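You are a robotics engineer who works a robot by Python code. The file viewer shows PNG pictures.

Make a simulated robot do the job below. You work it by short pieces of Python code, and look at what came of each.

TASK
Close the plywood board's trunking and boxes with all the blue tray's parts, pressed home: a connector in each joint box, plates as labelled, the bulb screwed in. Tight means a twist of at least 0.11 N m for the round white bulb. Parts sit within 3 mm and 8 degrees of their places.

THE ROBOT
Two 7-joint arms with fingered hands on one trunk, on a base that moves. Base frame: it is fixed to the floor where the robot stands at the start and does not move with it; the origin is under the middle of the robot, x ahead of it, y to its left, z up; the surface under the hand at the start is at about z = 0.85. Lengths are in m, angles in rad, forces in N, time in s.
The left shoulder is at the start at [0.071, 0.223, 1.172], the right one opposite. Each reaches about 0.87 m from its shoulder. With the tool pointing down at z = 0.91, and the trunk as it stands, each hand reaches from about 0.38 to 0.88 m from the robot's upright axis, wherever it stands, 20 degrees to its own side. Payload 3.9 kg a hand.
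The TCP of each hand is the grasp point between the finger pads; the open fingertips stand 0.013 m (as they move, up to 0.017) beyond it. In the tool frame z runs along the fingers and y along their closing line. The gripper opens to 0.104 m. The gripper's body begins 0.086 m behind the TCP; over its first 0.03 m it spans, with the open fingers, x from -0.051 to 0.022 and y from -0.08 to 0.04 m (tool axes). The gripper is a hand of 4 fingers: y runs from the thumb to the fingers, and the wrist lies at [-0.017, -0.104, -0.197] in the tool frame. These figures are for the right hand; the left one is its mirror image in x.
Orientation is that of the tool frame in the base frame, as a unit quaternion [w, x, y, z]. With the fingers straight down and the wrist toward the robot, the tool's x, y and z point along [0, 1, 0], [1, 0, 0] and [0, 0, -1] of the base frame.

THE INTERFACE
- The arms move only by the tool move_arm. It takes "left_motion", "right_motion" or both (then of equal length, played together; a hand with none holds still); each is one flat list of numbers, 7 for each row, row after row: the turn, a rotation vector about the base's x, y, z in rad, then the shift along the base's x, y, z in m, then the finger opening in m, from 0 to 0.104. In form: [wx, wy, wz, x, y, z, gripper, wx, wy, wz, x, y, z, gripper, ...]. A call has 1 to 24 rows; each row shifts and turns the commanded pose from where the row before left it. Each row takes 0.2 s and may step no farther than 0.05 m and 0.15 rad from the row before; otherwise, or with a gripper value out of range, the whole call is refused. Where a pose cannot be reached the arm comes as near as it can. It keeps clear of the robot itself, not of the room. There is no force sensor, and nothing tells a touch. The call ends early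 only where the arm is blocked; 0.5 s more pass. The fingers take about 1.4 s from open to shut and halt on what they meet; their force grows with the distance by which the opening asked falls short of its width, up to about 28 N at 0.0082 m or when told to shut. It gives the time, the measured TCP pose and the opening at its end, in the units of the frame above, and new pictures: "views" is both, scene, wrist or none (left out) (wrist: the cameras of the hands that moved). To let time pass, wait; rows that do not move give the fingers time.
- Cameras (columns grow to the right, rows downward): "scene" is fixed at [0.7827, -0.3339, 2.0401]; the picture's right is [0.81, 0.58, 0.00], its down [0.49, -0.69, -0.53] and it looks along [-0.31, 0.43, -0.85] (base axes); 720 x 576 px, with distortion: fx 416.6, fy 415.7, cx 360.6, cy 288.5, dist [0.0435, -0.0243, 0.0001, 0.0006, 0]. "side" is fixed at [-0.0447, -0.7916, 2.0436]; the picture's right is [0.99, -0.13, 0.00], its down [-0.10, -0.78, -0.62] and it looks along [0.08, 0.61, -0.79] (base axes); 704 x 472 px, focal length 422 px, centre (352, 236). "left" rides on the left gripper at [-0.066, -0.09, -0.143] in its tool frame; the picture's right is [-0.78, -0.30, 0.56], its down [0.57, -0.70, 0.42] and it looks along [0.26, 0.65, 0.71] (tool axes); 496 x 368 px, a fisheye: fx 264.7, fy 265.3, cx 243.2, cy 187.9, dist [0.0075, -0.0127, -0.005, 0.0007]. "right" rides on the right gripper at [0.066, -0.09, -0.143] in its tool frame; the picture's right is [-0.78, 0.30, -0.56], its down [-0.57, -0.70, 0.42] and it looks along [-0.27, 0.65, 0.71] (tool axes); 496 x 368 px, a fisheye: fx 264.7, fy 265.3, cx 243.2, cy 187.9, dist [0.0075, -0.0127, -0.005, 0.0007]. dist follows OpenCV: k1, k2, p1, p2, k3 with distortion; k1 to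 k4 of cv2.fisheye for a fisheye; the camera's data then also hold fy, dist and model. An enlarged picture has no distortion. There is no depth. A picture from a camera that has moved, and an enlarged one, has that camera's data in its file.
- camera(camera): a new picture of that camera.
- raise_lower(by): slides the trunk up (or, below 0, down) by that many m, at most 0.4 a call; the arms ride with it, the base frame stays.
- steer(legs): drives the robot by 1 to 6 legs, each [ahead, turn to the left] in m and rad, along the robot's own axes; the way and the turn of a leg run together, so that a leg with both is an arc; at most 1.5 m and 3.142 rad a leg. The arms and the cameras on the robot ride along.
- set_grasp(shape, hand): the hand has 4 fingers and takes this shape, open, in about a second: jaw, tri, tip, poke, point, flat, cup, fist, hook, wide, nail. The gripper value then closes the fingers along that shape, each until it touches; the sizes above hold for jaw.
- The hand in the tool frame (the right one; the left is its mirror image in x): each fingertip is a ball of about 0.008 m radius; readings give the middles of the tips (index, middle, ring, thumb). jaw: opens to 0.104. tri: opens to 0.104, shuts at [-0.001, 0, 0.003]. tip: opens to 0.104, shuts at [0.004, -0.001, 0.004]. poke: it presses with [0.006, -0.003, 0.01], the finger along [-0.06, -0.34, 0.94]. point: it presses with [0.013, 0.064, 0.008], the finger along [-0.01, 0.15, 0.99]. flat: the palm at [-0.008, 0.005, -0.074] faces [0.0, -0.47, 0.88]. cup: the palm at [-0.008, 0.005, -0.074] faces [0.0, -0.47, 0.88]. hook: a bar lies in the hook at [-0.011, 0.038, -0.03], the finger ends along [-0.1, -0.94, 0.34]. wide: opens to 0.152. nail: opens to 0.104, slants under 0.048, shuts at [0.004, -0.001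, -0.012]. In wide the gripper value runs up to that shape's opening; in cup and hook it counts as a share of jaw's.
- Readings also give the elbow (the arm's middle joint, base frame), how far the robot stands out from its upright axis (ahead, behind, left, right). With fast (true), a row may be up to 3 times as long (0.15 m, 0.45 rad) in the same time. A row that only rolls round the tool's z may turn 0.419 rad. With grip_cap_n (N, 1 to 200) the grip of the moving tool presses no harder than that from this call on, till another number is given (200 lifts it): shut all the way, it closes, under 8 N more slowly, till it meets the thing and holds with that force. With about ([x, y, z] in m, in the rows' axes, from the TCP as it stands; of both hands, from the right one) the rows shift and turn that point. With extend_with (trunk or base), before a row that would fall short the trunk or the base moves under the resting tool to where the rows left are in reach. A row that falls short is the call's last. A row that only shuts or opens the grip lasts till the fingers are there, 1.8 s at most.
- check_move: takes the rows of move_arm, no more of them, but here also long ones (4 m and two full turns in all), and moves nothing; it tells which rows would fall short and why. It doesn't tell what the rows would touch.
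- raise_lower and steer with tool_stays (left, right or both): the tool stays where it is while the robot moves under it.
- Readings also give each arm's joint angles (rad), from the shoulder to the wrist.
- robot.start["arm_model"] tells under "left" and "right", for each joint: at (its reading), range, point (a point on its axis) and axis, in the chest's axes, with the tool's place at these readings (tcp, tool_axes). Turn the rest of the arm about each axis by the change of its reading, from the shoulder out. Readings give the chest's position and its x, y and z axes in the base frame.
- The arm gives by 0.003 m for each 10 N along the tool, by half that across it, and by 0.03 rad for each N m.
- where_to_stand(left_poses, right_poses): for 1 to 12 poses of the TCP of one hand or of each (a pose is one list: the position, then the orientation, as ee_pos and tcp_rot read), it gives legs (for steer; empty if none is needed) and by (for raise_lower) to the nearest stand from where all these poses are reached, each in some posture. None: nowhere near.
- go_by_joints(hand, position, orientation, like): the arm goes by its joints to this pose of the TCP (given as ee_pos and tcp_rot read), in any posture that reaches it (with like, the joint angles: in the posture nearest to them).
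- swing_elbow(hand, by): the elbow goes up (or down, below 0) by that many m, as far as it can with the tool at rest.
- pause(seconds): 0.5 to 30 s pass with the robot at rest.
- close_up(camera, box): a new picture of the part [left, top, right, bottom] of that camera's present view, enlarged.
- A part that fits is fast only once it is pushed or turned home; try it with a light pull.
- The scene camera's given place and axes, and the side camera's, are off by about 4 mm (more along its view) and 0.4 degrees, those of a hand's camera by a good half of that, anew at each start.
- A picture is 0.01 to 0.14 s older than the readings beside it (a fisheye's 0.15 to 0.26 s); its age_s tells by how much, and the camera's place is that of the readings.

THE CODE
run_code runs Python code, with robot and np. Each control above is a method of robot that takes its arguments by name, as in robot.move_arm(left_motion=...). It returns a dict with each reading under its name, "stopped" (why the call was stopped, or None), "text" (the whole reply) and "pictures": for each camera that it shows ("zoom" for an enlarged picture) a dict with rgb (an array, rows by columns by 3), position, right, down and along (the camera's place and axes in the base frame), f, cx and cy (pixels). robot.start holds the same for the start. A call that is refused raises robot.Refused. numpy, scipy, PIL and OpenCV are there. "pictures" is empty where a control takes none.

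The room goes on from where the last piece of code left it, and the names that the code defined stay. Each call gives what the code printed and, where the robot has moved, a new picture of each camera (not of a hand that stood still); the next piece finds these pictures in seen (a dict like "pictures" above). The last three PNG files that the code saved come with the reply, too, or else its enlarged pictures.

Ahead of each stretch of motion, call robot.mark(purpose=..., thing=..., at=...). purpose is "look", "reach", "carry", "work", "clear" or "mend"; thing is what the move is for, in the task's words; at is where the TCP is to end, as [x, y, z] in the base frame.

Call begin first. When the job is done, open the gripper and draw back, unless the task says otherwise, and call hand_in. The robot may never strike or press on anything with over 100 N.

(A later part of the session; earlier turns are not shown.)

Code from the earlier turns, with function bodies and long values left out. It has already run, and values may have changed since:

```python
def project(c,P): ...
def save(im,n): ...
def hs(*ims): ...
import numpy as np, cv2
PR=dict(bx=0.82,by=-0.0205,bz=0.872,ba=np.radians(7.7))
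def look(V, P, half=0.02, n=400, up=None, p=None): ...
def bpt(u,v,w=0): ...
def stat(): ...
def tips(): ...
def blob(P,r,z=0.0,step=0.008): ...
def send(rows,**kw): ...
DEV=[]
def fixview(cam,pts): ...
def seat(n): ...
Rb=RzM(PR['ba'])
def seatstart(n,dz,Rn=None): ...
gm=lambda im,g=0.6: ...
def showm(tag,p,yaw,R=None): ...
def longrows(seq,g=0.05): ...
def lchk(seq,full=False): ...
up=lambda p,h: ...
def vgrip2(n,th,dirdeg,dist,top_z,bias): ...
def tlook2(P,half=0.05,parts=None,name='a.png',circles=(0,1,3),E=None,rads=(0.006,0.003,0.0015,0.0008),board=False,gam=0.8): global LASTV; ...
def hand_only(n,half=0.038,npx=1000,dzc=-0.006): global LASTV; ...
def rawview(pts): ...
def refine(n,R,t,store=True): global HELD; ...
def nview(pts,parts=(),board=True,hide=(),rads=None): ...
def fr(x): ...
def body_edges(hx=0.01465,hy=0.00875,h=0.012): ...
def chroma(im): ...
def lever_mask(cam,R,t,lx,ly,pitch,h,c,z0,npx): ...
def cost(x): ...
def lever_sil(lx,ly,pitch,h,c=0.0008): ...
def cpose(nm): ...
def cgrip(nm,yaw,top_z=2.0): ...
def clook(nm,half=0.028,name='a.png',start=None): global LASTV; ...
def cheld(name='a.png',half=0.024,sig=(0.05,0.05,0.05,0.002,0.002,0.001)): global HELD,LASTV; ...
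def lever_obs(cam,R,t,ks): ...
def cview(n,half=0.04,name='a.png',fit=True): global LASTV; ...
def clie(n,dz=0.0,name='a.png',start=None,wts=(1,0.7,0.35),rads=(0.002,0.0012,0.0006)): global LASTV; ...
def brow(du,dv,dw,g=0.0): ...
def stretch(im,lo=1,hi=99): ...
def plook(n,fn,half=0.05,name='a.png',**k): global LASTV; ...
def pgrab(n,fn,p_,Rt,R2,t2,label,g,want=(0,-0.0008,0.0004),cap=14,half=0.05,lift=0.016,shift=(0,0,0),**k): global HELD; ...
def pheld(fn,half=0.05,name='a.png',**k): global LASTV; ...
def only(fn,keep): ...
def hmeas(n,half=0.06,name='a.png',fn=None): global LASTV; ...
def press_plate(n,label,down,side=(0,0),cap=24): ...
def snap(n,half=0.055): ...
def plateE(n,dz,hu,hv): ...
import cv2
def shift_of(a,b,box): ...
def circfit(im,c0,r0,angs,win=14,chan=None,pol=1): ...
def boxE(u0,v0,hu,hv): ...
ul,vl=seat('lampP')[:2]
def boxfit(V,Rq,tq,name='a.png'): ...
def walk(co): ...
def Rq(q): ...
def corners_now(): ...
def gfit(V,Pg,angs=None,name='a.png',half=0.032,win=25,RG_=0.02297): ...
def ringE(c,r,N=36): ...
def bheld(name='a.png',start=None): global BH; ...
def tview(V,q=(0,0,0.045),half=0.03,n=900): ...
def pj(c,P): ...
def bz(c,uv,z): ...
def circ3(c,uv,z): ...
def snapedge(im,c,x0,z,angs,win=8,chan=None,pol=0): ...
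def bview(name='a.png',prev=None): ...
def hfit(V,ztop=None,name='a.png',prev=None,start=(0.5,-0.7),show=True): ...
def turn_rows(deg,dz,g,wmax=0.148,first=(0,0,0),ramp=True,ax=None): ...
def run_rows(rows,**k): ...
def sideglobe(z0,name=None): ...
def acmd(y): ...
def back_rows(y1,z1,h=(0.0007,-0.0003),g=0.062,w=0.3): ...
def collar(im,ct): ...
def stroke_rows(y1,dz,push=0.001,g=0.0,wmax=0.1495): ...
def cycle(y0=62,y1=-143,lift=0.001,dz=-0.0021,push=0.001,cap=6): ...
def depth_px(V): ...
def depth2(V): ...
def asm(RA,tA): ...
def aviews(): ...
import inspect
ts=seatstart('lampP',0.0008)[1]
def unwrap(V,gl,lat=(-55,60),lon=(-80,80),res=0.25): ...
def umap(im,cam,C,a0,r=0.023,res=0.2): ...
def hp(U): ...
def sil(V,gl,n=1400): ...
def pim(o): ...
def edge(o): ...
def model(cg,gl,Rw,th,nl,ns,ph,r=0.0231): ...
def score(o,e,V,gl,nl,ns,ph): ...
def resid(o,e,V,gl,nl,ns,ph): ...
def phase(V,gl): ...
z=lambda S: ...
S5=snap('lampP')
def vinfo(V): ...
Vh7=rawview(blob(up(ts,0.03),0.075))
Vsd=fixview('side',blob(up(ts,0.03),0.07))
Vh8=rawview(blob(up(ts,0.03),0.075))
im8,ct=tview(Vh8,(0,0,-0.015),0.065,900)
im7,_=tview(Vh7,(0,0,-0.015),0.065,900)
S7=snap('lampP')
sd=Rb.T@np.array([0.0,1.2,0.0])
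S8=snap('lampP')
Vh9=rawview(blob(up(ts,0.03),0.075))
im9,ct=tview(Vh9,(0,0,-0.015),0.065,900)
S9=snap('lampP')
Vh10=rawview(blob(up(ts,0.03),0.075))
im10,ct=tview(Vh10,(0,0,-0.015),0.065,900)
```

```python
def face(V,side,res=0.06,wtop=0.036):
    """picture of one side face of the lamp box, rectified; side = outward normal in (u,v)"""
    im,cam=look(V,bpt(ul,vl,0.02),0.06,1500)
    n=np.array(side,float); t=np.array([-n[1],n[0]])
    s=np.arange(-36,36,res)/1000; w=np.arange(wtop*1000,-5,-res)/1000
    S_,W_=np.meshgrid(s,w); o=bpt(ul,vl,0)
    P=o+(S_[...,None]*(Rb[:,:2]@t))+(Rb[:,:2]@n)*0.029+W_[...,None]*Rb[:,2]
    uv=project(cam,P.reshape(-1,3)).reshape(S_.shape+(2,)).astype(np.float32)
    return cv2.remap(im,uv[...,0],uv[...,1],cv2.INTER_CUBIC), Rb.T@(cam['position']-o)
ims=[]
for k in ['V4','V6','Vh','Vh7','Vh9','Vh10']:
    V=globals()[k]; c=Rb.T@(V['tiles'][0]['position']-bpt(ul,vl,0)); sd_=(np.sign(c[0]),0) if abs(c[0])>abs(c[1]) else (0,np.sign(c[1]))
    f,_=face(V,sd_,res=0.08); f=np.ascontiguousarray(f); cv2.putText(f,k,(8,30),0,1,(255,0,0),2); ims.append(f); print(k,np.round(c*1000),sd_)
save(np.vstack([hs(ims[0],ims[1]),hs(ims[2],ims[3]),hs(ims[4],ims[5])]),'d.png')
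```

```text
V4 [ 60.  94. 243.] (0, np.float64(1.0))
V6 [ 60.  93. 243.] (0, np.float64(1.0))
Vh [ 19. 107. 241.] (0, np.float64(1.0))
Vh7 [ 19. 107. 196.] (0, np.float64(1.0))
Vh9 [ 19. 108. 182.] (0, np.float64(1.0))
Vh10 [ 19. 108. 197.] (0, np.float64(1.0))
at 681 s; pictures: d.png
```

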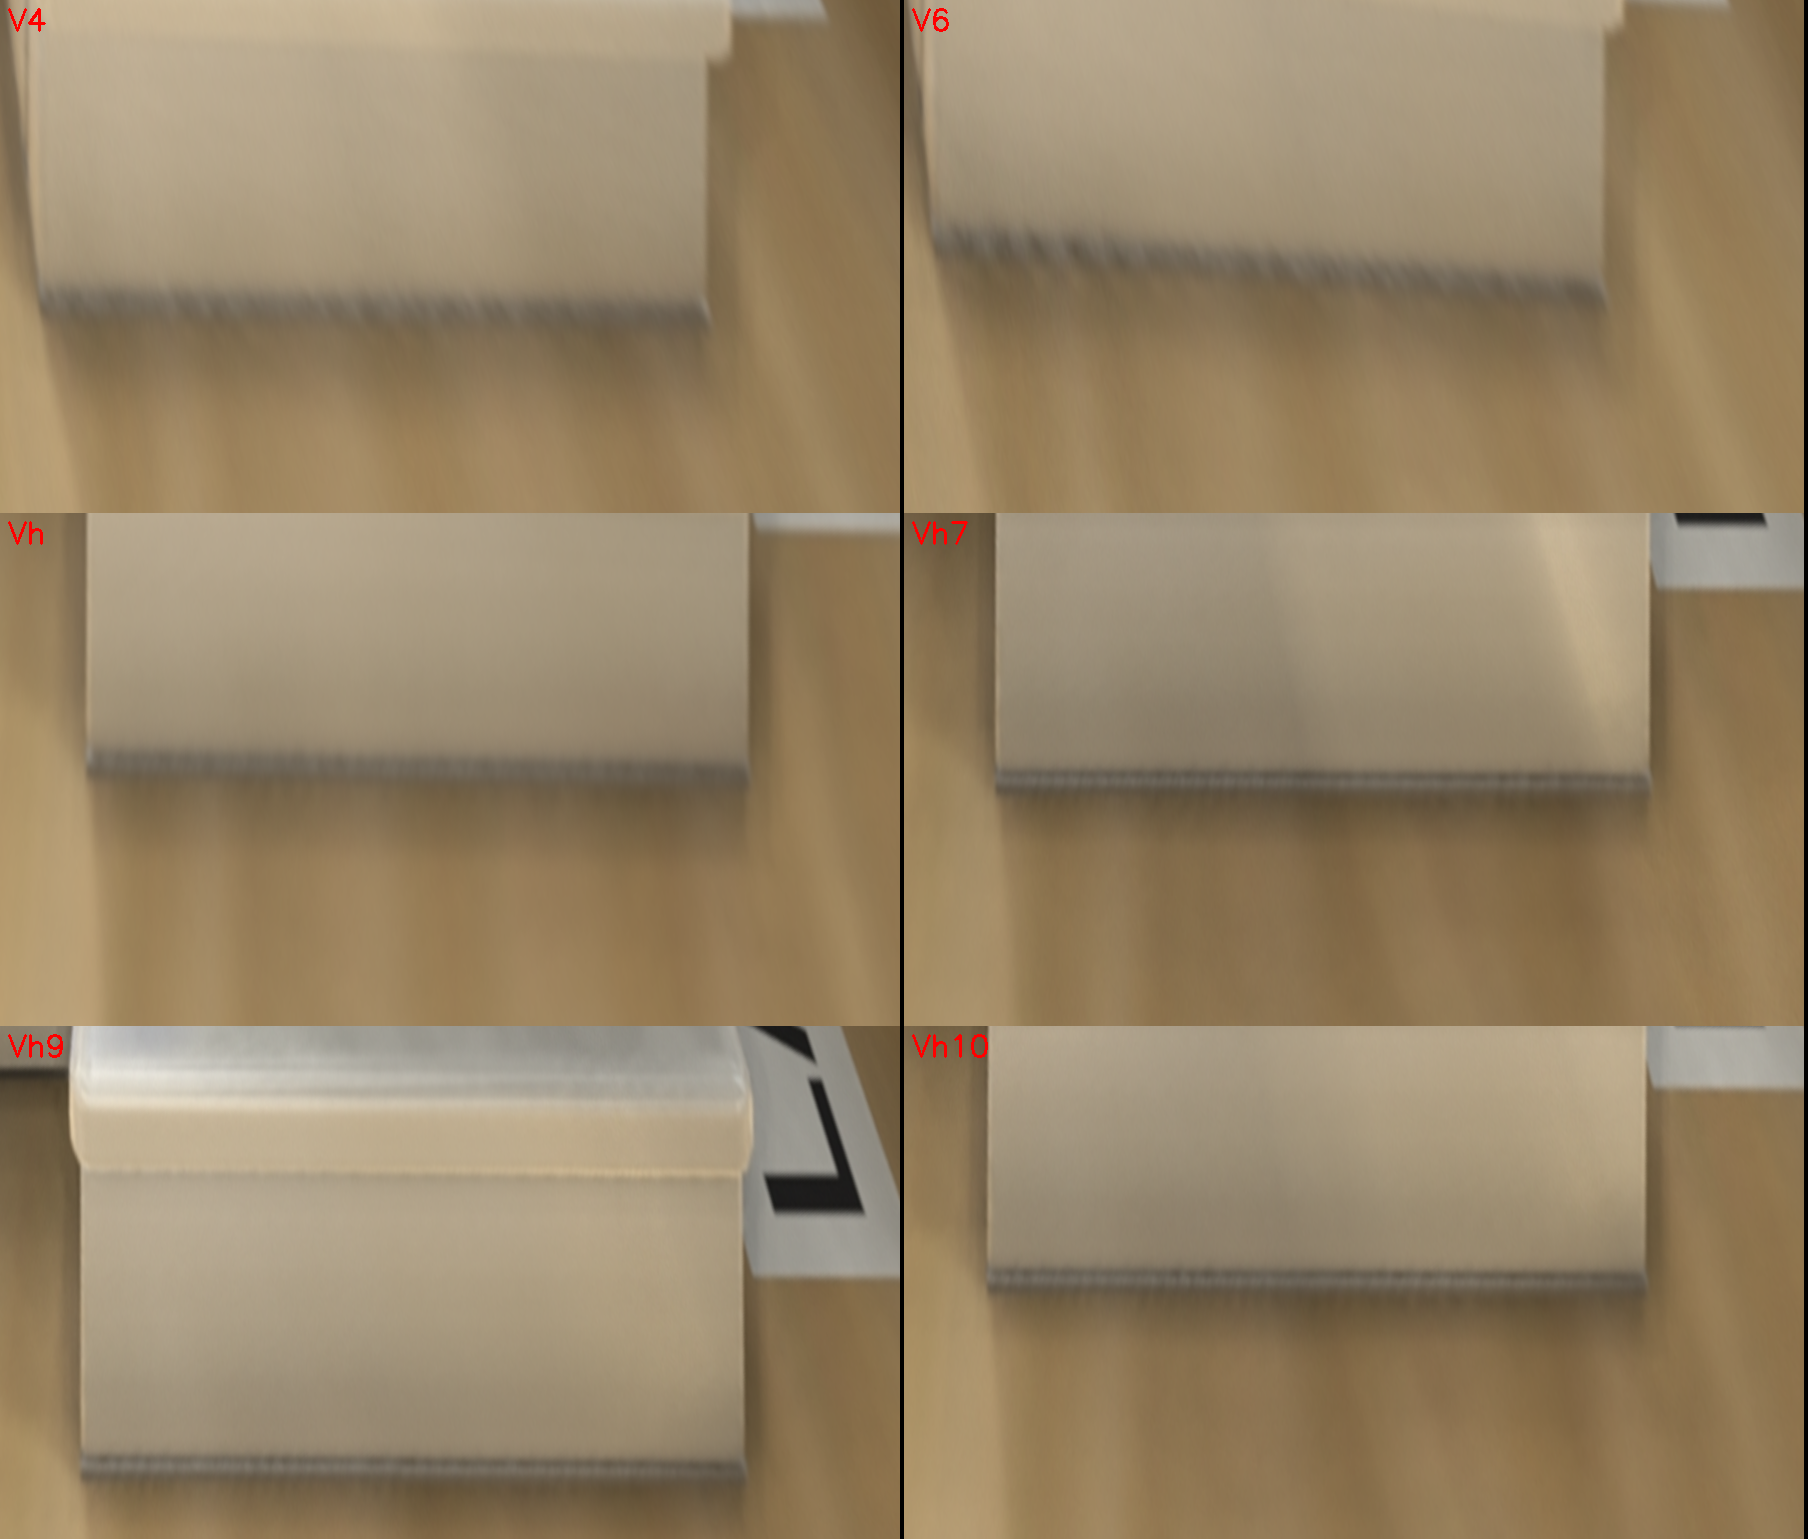

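```python
def face2(V,side,res=0.08,wtop=0.056,wbot=0.0):
    im,cam=look(V,bpt(ul,vl,0.02),0.065,1600)
    n=np.array(side,float); t=np.array([-n[1],n[0]])
    s=np.arange(-36,36,res)/1000; w=np.arange(wtop*1000,wbot*1000,-res*1.6)/1000
    S_,W_=np.meshgrid(s,w); o=bpt(ul,vl,0)
    P=o+(S_[...,None]*(Rb[:,:2]@t))+(Rb[:,:2]@n)*0.029+W_[...,None]*Rb[:,2]
    uv=project(cam,P.reshape(-1,3)).reshape(S_.shape+(2,)).astype(np.float32)
    return cv2.remap(im,uv[...,0],uv[...,1],cv2.INTER_CUBIC)
ims=[]
for k in ['V1','V2','V3','V5','V4','V6','Vh','Vh7','Vh9','Vh10']:
    V=globals()[k]; c=Rb.T@(V['tiles'][0]['position']-bpt(ul,vl,0)); sd_=(np.sign(c[0]),0) if abs(c[0])>abs(c[1]) else (0,np.sign(c[1]))
    f=np.ascontiguousarray(face2(V,sd_,wbot=-0.004)); cv2.putText(f,k,(8,30),0,1,(255,0,0),2); ims.append(f)
save(np.vstack([hs(ims[0],ims[1]),hs(ims[2],ims[3])]),'e.png')
save(np.vstack([hs(ims[4],ims[5]),hs(ims[6],ims[7]),hs(ims[8],ims[9])]),'d.png')
```

```text
at 681 s; pictures: e.png, d.png
```

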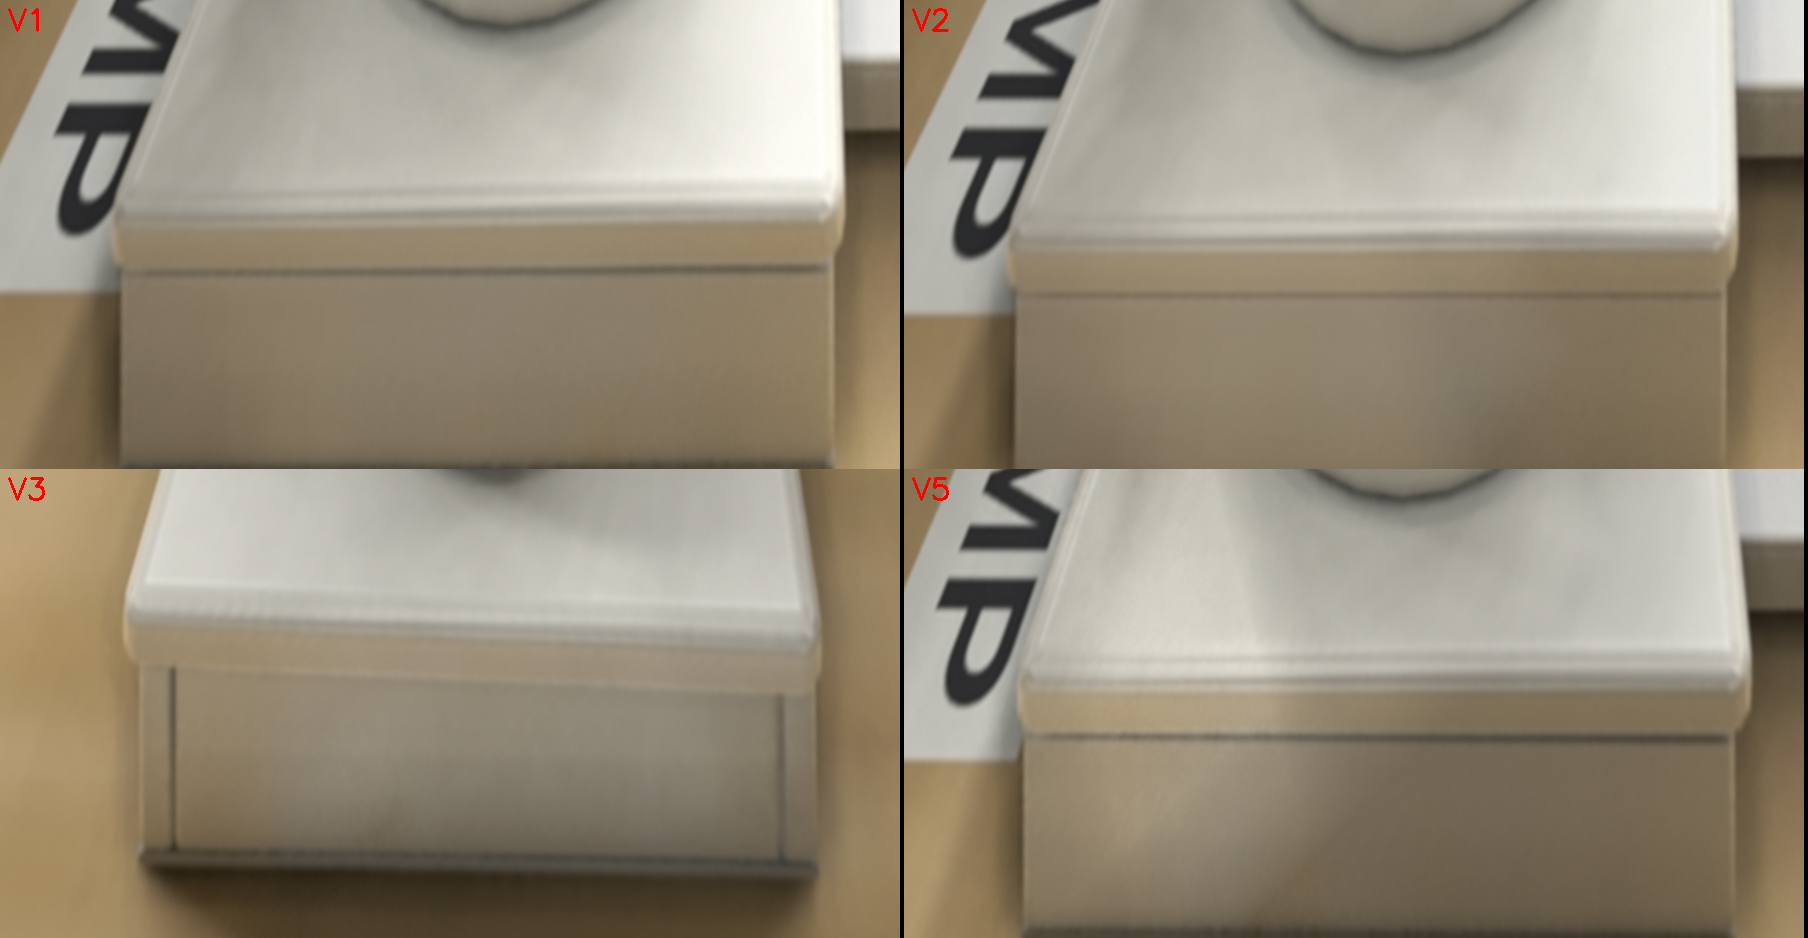

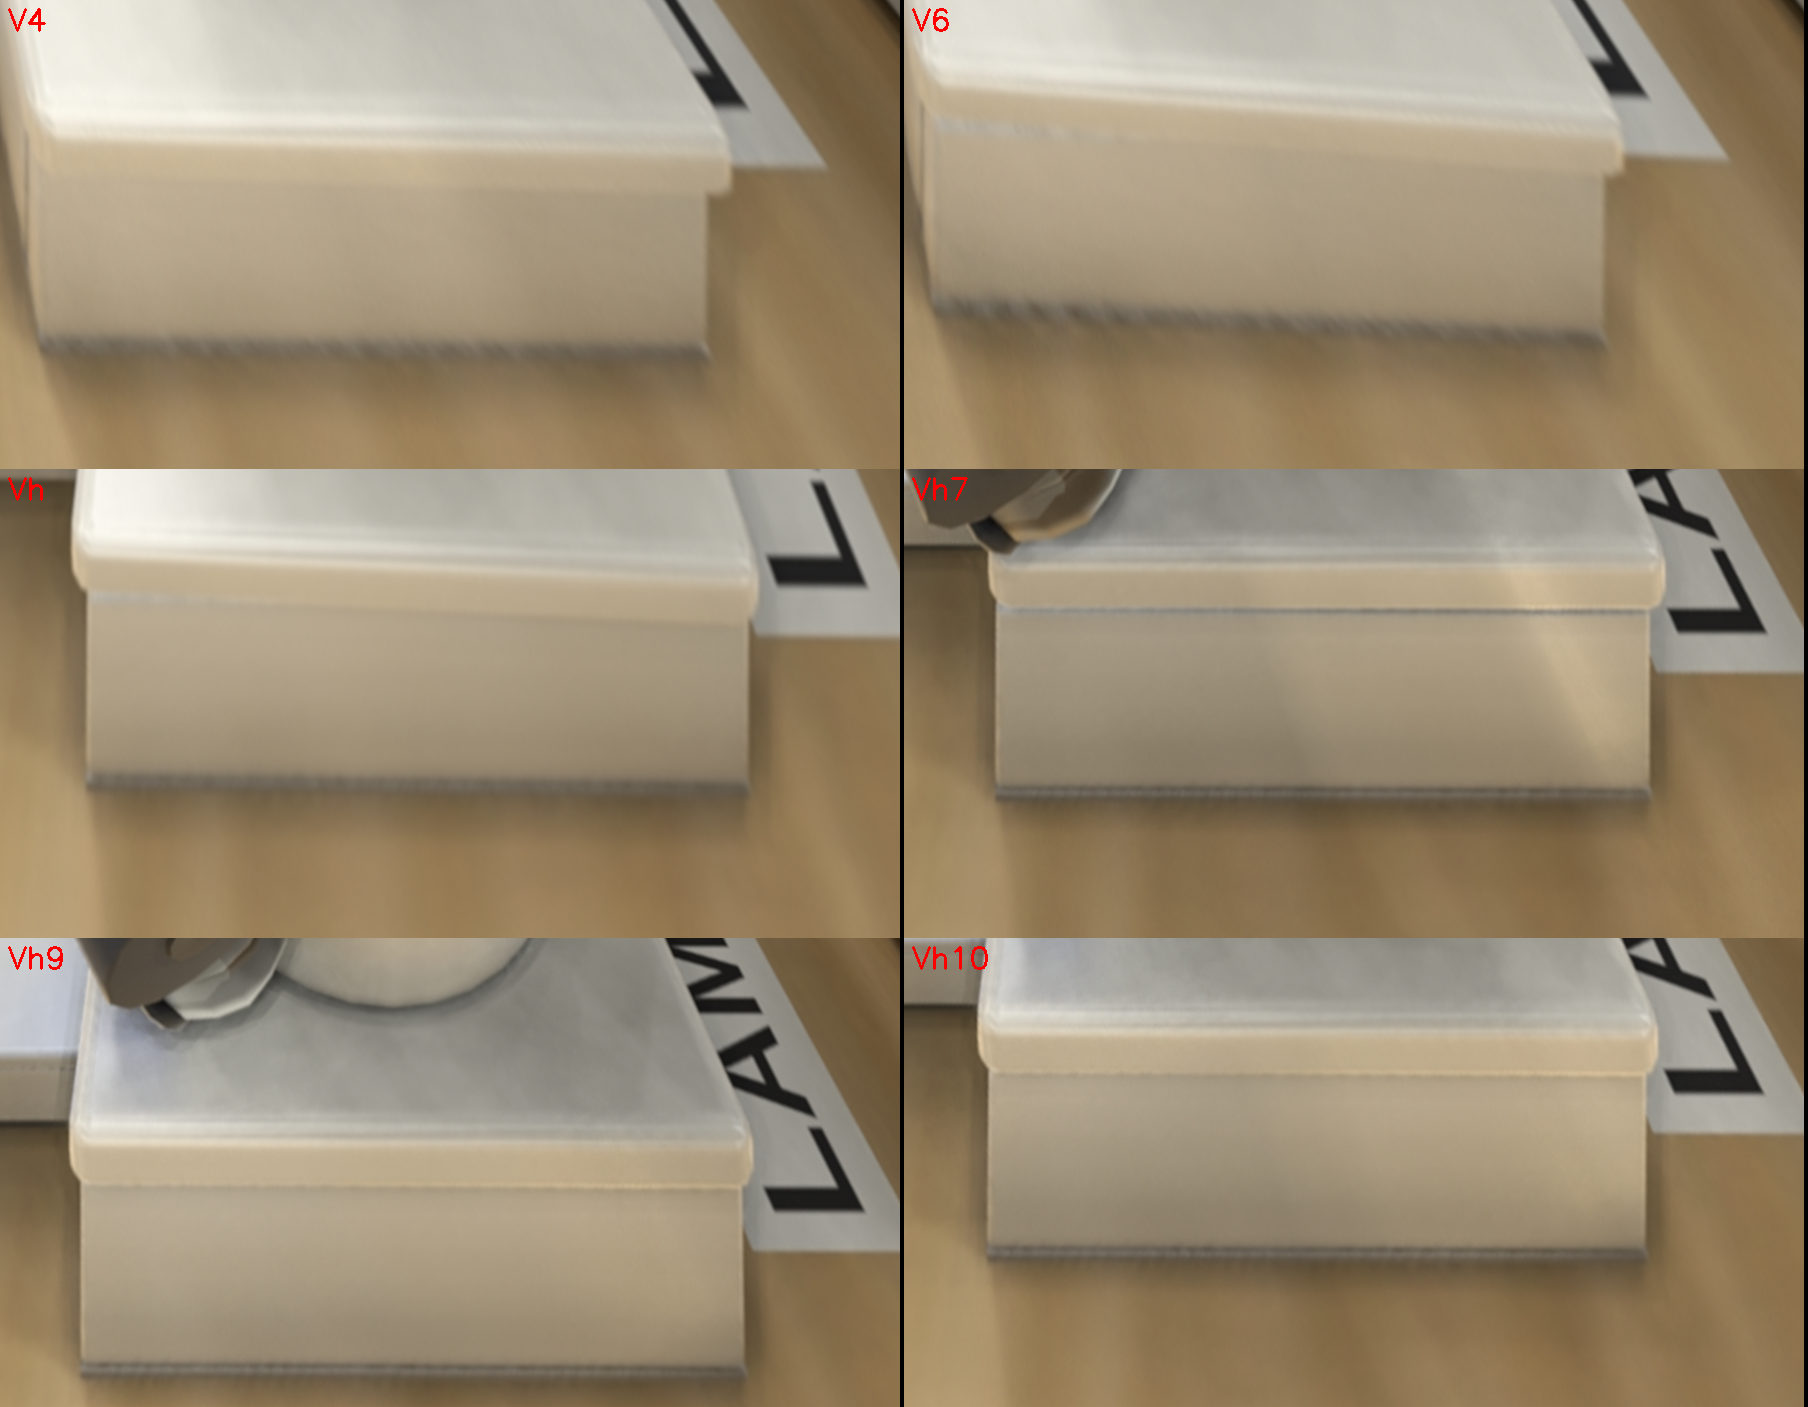

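```python
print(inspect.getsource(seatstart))
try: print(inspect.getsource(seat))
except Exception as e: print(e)
print([k for k in PR.keys()][:200])
print(Rb, bpt(0,0,0))
```

```text
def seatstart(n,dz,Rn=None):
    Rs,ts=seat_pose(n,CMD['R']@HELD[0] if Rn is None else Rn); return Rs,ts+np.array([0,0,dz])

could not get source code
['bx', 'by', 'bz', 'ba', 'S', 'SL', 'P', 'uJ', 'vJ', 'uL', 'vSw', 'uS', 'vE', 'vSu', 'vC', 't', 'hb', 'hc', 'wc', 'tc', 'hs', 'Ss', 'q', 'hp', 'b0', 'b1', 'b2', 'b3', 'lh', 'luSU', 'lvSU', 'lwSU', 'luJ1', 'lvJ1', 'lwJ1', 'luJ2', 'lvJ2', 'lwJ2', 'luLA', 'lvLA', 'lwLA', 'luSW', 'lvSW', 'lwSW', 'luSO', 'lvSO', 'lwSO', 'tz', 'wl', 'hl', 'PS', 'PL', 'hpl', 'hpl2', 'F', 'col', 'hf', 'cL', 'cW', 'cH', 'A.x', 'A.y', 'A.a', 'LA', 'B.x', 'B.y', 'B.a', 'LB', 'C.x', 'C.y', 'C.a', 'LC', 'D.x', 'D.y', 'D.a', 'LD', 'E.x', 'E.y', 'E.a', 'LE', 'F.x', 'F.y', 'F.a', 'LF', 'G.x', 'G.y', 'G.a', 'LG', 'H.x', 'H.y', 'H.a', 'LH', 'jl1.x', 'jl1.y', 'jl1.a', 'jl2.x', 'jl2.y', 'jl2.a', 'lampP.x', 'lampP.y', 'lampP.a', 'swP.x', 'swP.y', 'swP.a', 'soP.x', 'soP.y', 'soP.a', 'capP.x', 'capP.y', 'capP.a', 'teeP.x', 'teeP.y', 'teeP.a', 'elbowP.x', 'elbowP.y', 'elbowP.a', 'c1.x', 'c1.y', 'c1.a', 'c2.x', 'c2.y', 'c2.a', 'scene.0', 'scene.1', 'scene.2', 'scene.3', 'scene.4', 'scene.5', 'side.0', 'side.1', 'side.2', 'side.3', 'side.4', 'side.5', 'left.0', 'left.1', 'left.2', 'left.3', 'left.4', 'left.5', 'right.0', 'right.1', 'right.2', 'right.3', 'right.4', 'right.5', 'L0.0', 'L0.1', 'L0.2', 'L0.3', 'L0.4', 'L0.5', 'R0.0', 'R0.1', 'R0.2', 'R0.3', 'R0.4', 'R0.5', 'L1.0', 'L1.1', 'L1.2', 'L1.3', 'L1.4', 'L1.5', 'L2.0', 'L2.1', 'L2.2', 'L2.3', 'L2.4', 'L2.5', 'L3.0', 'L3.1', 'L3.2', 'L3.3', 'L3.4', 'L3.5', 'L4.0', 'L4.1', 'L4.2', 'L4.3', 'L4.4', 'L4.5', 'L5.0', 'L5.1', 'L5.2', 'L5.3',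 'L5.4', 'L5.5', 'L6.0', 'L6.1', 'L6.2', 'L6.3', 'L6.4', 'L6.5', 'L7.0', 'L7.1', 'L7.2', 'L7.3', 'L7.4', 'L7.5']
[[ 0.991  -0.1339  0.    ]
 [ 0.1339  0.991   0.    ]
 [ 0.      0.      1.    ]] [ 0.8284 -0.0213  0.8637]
at 681 s; pictures: none, as the robot has not moved
```

```python
names=['A','B','C','D','E','F','G','H','teeP','elbowP','capP','jl1','jl2','swP','soP','lampP','c1','c2']
for n in names:
    try: s=seat(n); print(n,np.round(s,4),np.round(bpt(*s[:3]),3))
    except Exception as e: print(n,'ERR',e)
ims=[];ims2=[]
for n in ['soP','jl1','jl2','swP']:
    c=bpt(*seat(n)[:2],0.022); h=0.075 if n=='soP' else 0.058
    try:
        V=rawview(blob(c,h)); ims.append(look(V,c,h,800,up=(0,0,1))[0])
    except Exception as e: print(n,'hand',e); ims.append(np.zeros((800,800,3),np.uint8))
    ims2.append(look(fixview('side',blob(c,h)),c,h,800,up=(0,0,1))[0])
save(np.vstack([hs(*ims[:2]),hs(*ims[2:])]),'d.png'); save(np.vstack([hs(*ims2[:2]),hs(*ims2[2:])]),'e.png')
```

```text
A [ -0.1075  -0.2563   0.0158   0.     180.    ] [ 0.756 -0.29   0.88 ]
B [ -0.229   -0.1347   0.0158  90.     180.    ] [ 0.619 -0.185  0.88 ]
C [ -0.0815   0.       0.0158   0.     180.    ] [ 0.748 -0.032  0.88 ]
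D [  0.      -0.0705   0.0158  90.     180.    ] [ 0.838 -0.091  0.88 ]
E [ -0.0755  -0.1551   0.0158   0.     180.    ] [ 0.774 -0.185  0.88 ]
F [  0.       0.0525   0.0158  90.     180.    ] [0.821 0.031 0.88 ]
G [  0.      -0.2127   0.0158  90.     180.    ] [ 0.857 -0.232  0.88 ]
H [ -0.1771   0.0486   0.0158  90.     180.    ] [0.646 0.003 0.88 ]
teeP [  0.       0.       0.0188 180.     360.    ] [ 0.828 -0.021  0.883]
elbowP [  0.      -0.2563   0.0188  90.     360.    ] [ 0.863 -0.275  0.883]
capP [ -0.229   -0.0412   0.0188 -90.     360.    ] [ 0.607 -0.093  0.883]
jl1 [ 0.     -0.1551  0.0318  0.     90.    ] [ 0.849 -0.175  0.896]
jl2 [-0.1771  0.      0.0318  0.     90.    ] [ 0.653 -0.045  0.896]
swP [ -0.1771   0.0972   0.0318   0.     180.    ] [0.64  0.051 0.896]
soP [ -0.229   -0.2563   0.0318  90.     180.    ] [ 0.636 -0.306  0.896]
lampP [-0.1511 -0.1551  0.0318  0.     90.    ] [ 0.699 -0.195  0.896]
c1 [  0.      -0.1551   0.014   90.     180.    ] [ 0.849 -0.175  0.878]
c2 [ -0.1771   0.       0.014   90.     180.    ] [ 0.653 -0.045  0.878]
at 681 s; pictures: d.png, e.png
```

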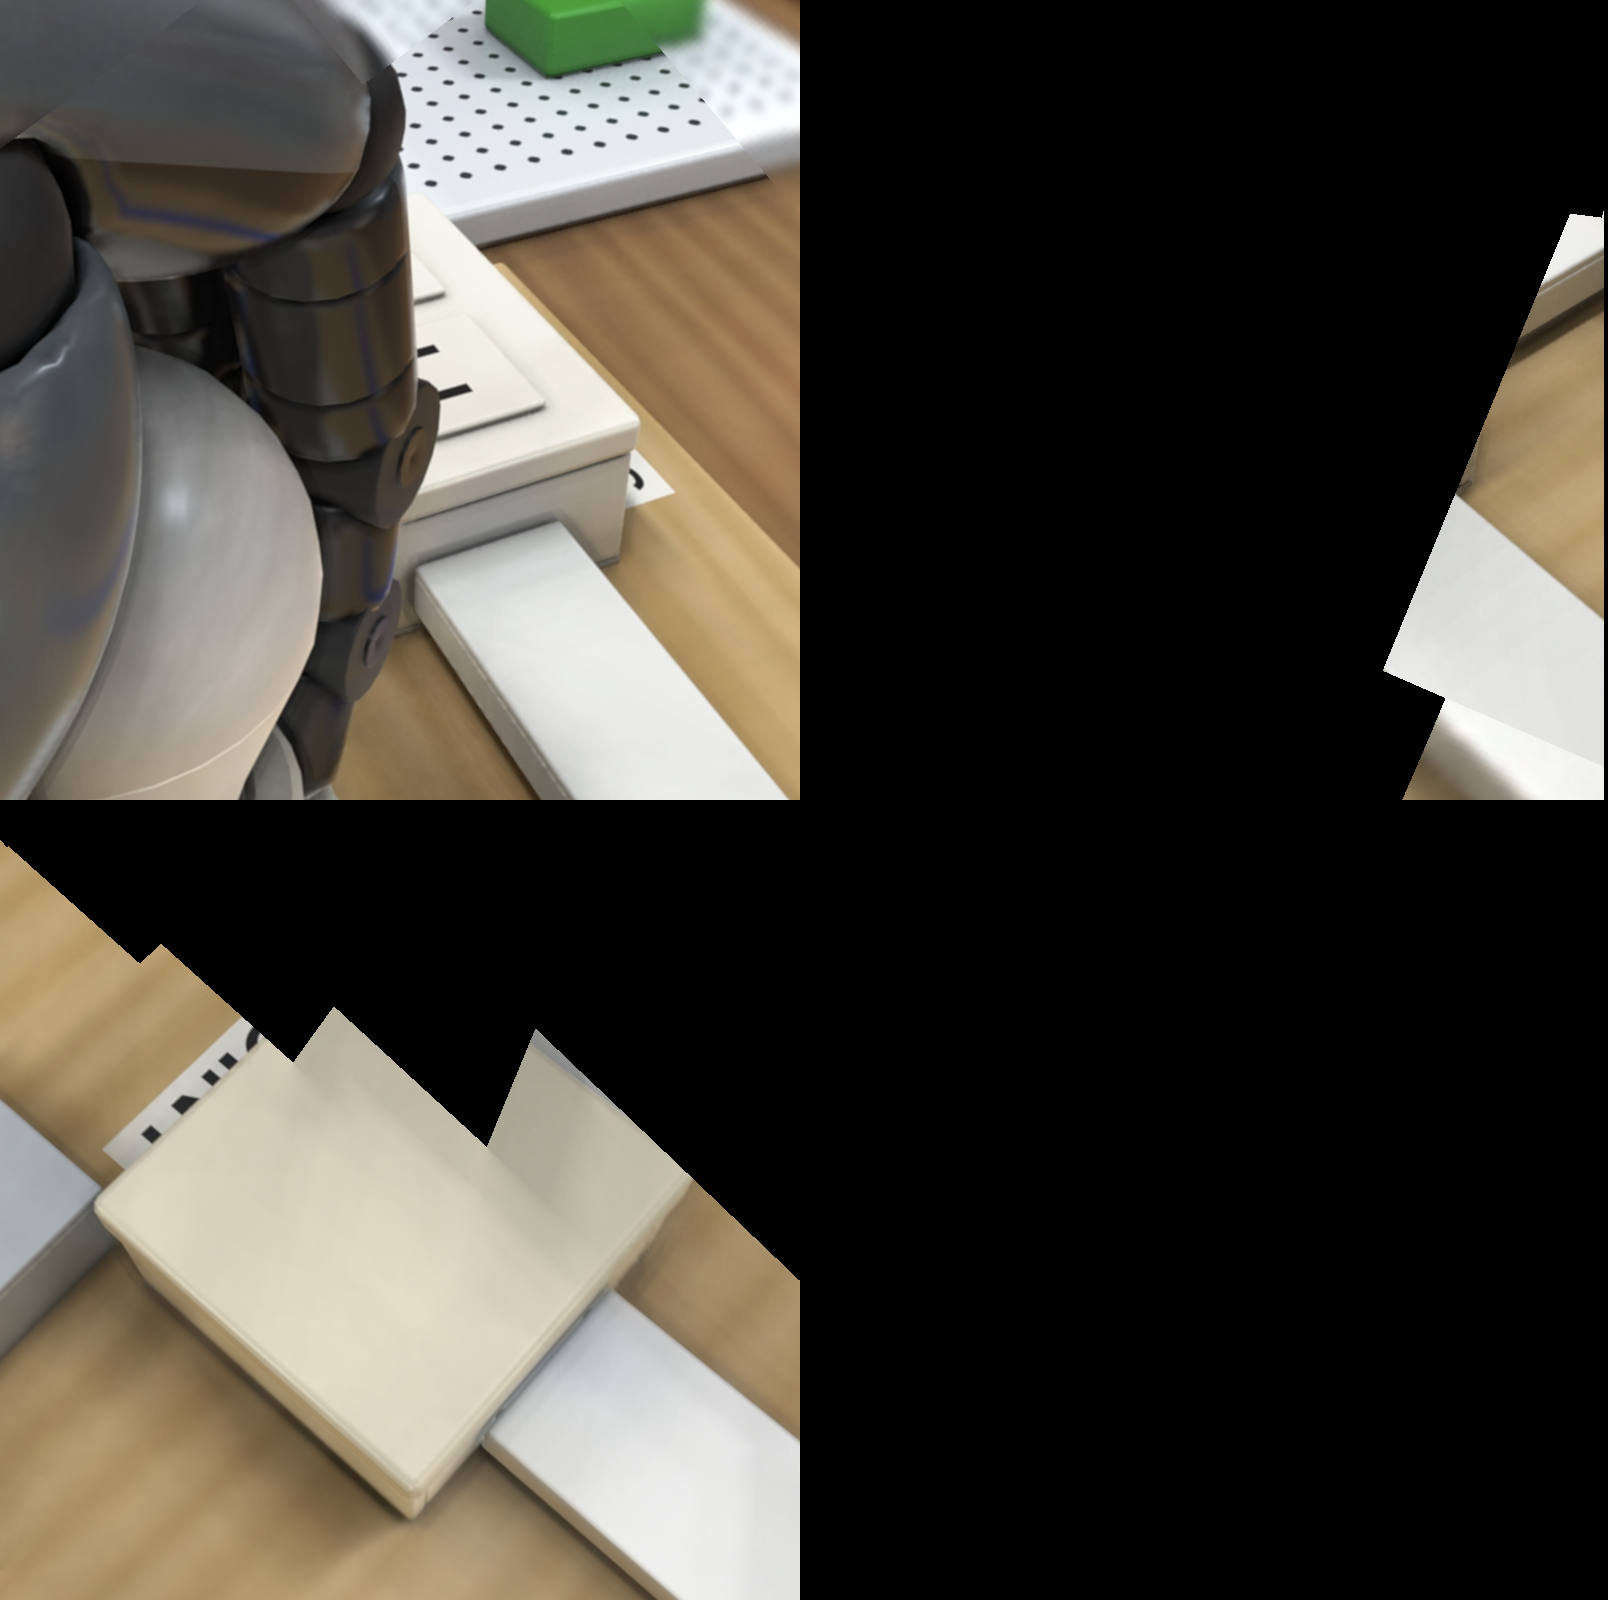

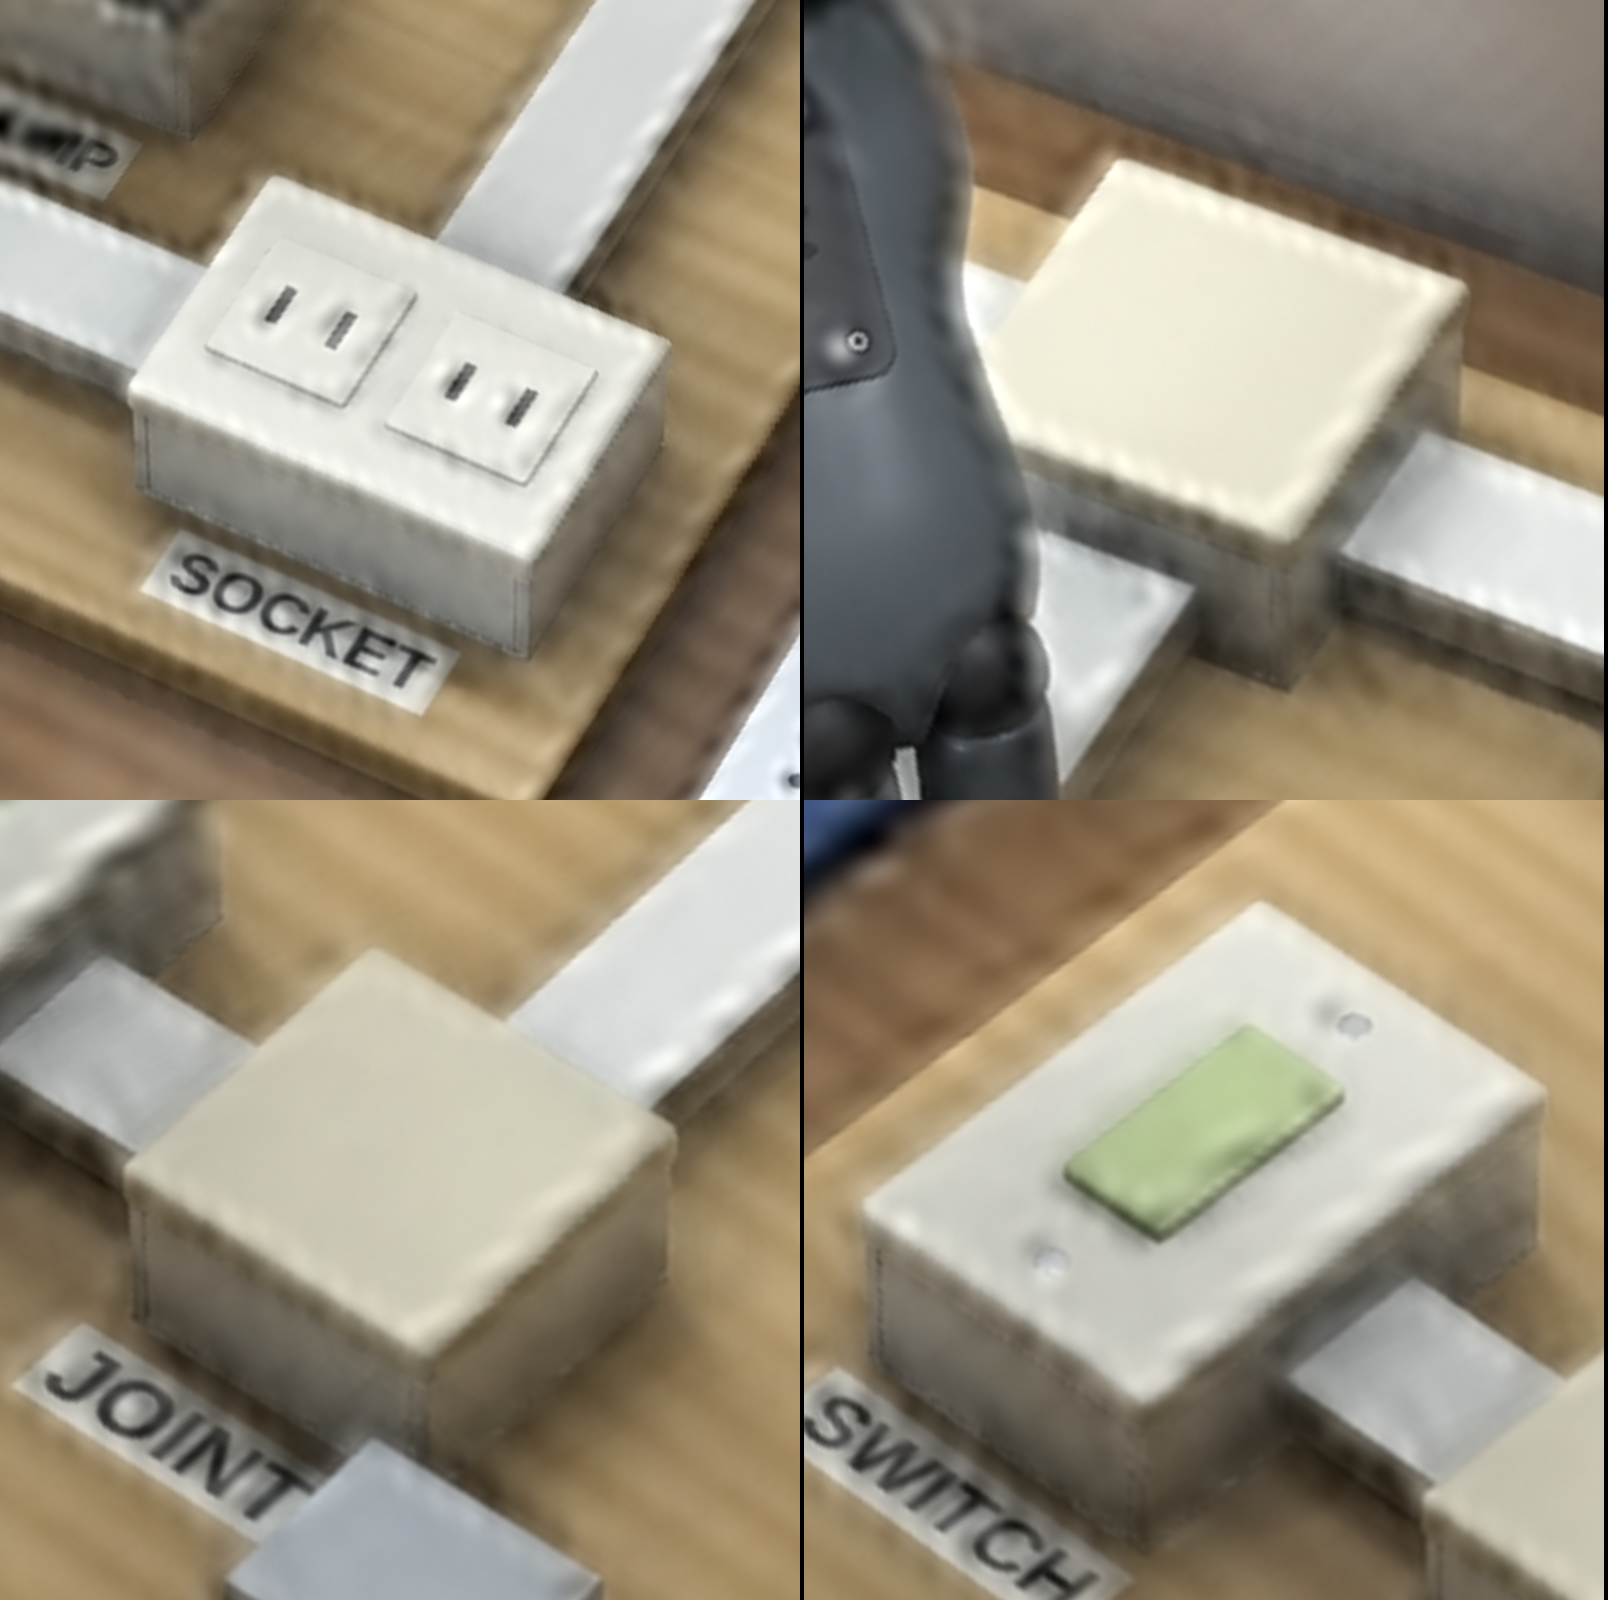

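```python
print({k:round(float(PR[k])*1000,2) for k in ['S','SL','P','t','hb','hc','wc','tc','hs','Ss','q','hp','wl','hl','PS','PL','hpl','hpl2','F','col','hf']})
HB={'lampP':(0.028,0.028)}
def faceF(V,n,side,hu,hv,res=0.1,w0=0.040,w1=-0.004):
    u0,v0=seat(n)[:2]; im,cam=look(V,bpt(u0,v0,0.02),max(hu,hv)*1.6+0.02,1500)
    nn=np.array(side,float); t=np.array([-nn[1],nn[0]]); d=abs(nn@[hu,hv]); L=abs(t@[hu,hv])*1000+5
    s=np.arange(-L,L,res)/1000; w=np.arange(w0*1000,w1*1000,-res)/1000
    S_,W_=np.meshgrid(s,w); P=bpt(u0,v0,0)+(S_[...,None]*(Rb[:,:2]@t))+(Rb[:,:2]@nn)*d+W_[...,None]*Rb[:,2]
    uv=project(cam,P.reshape(-1,3)).reshape(S_.shape+(2,)).astype(np.float32)
    return cv2.remap(im,uv[...,0],uv[...,1],cv2.INTER_CUBIC),s,w
VsNow=fixview('side',blob(ts,0.07))
a,s,w=faceF(Vsd,'lampP',(-1,0),0.028,0.028); b,_,_=faceF(VsNow,'lampP',(-1,0),0.028,0.028)
save(hs(a,b),'d.png')
```

```text
{'S': 55.81, 'SL': 83.82, 'P': 27.63, 't': 2.83, 'hb': 25.84, 'hc': 13.79, 'wc': 21.78, 'tc': 2.19, 'hs': 29.29, 'Ss': 55.69, 'q': 3.03, 'hp': 16.15, 'wl': 27.56, 'hl': 10.0, 'PS': 57.7, 'PL': 85.77, 'hpl': 13.02, 'hpl2': 12.77, 'F': 33.71, 'col': 8.11, 'hf': 18.78}
at 681 s; pictures: d.png
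```

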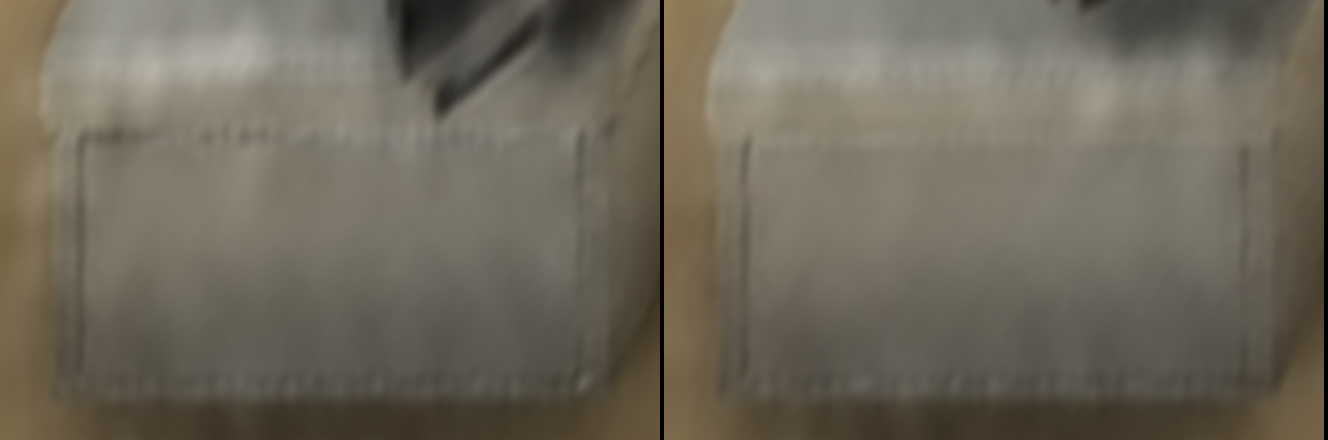

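```python
DIM={'lampP':(0.028,0.028),'jl1':(0.028,0.028),'jl2':(0.028,0.028),'swP':(0.042,0.028),'soP':(0.028,0.042)}
rowsI=[]; FV={}
for n in ['lampP','jl2','jl1','swP','soP']:
    c=bpt(*seat(n)[:2],0.02); FV[n]=fixview('side',blob(c,0.08)); r_=[]
    for sd_ in ((-1,0),(0,-1)):
        f,s,w=faceF(FV[n],n,sd_,*DIM[n],res=0.12); f=(255*(f/255.)**0.7).astype(np.uint8); f=np.ascontiguousarray(np.pad(f,((0,0),(0,790-f.shape[1]),(0,0))))
        for ww in (0,0.0258,0.0318): y=int((0.040-ww)/0.00012); cv2.line(f,(0,y),(25,y),(255,0,0),1); cv2.line(f,(len(s)-25,y),(len(s),y),(255,0,0),1)
        cv2.putText(f,n,(30,24),0,0.8,(255,0,0),2); r_.append(f)
    rowsI.append(hs(*r_))
save(np.vstack(rowsI[:3]),'d.png'); save(np.vstack(rowsI[3:]),'e.png')
```

```text
at 681 s; pictures: d.png, e.png
```

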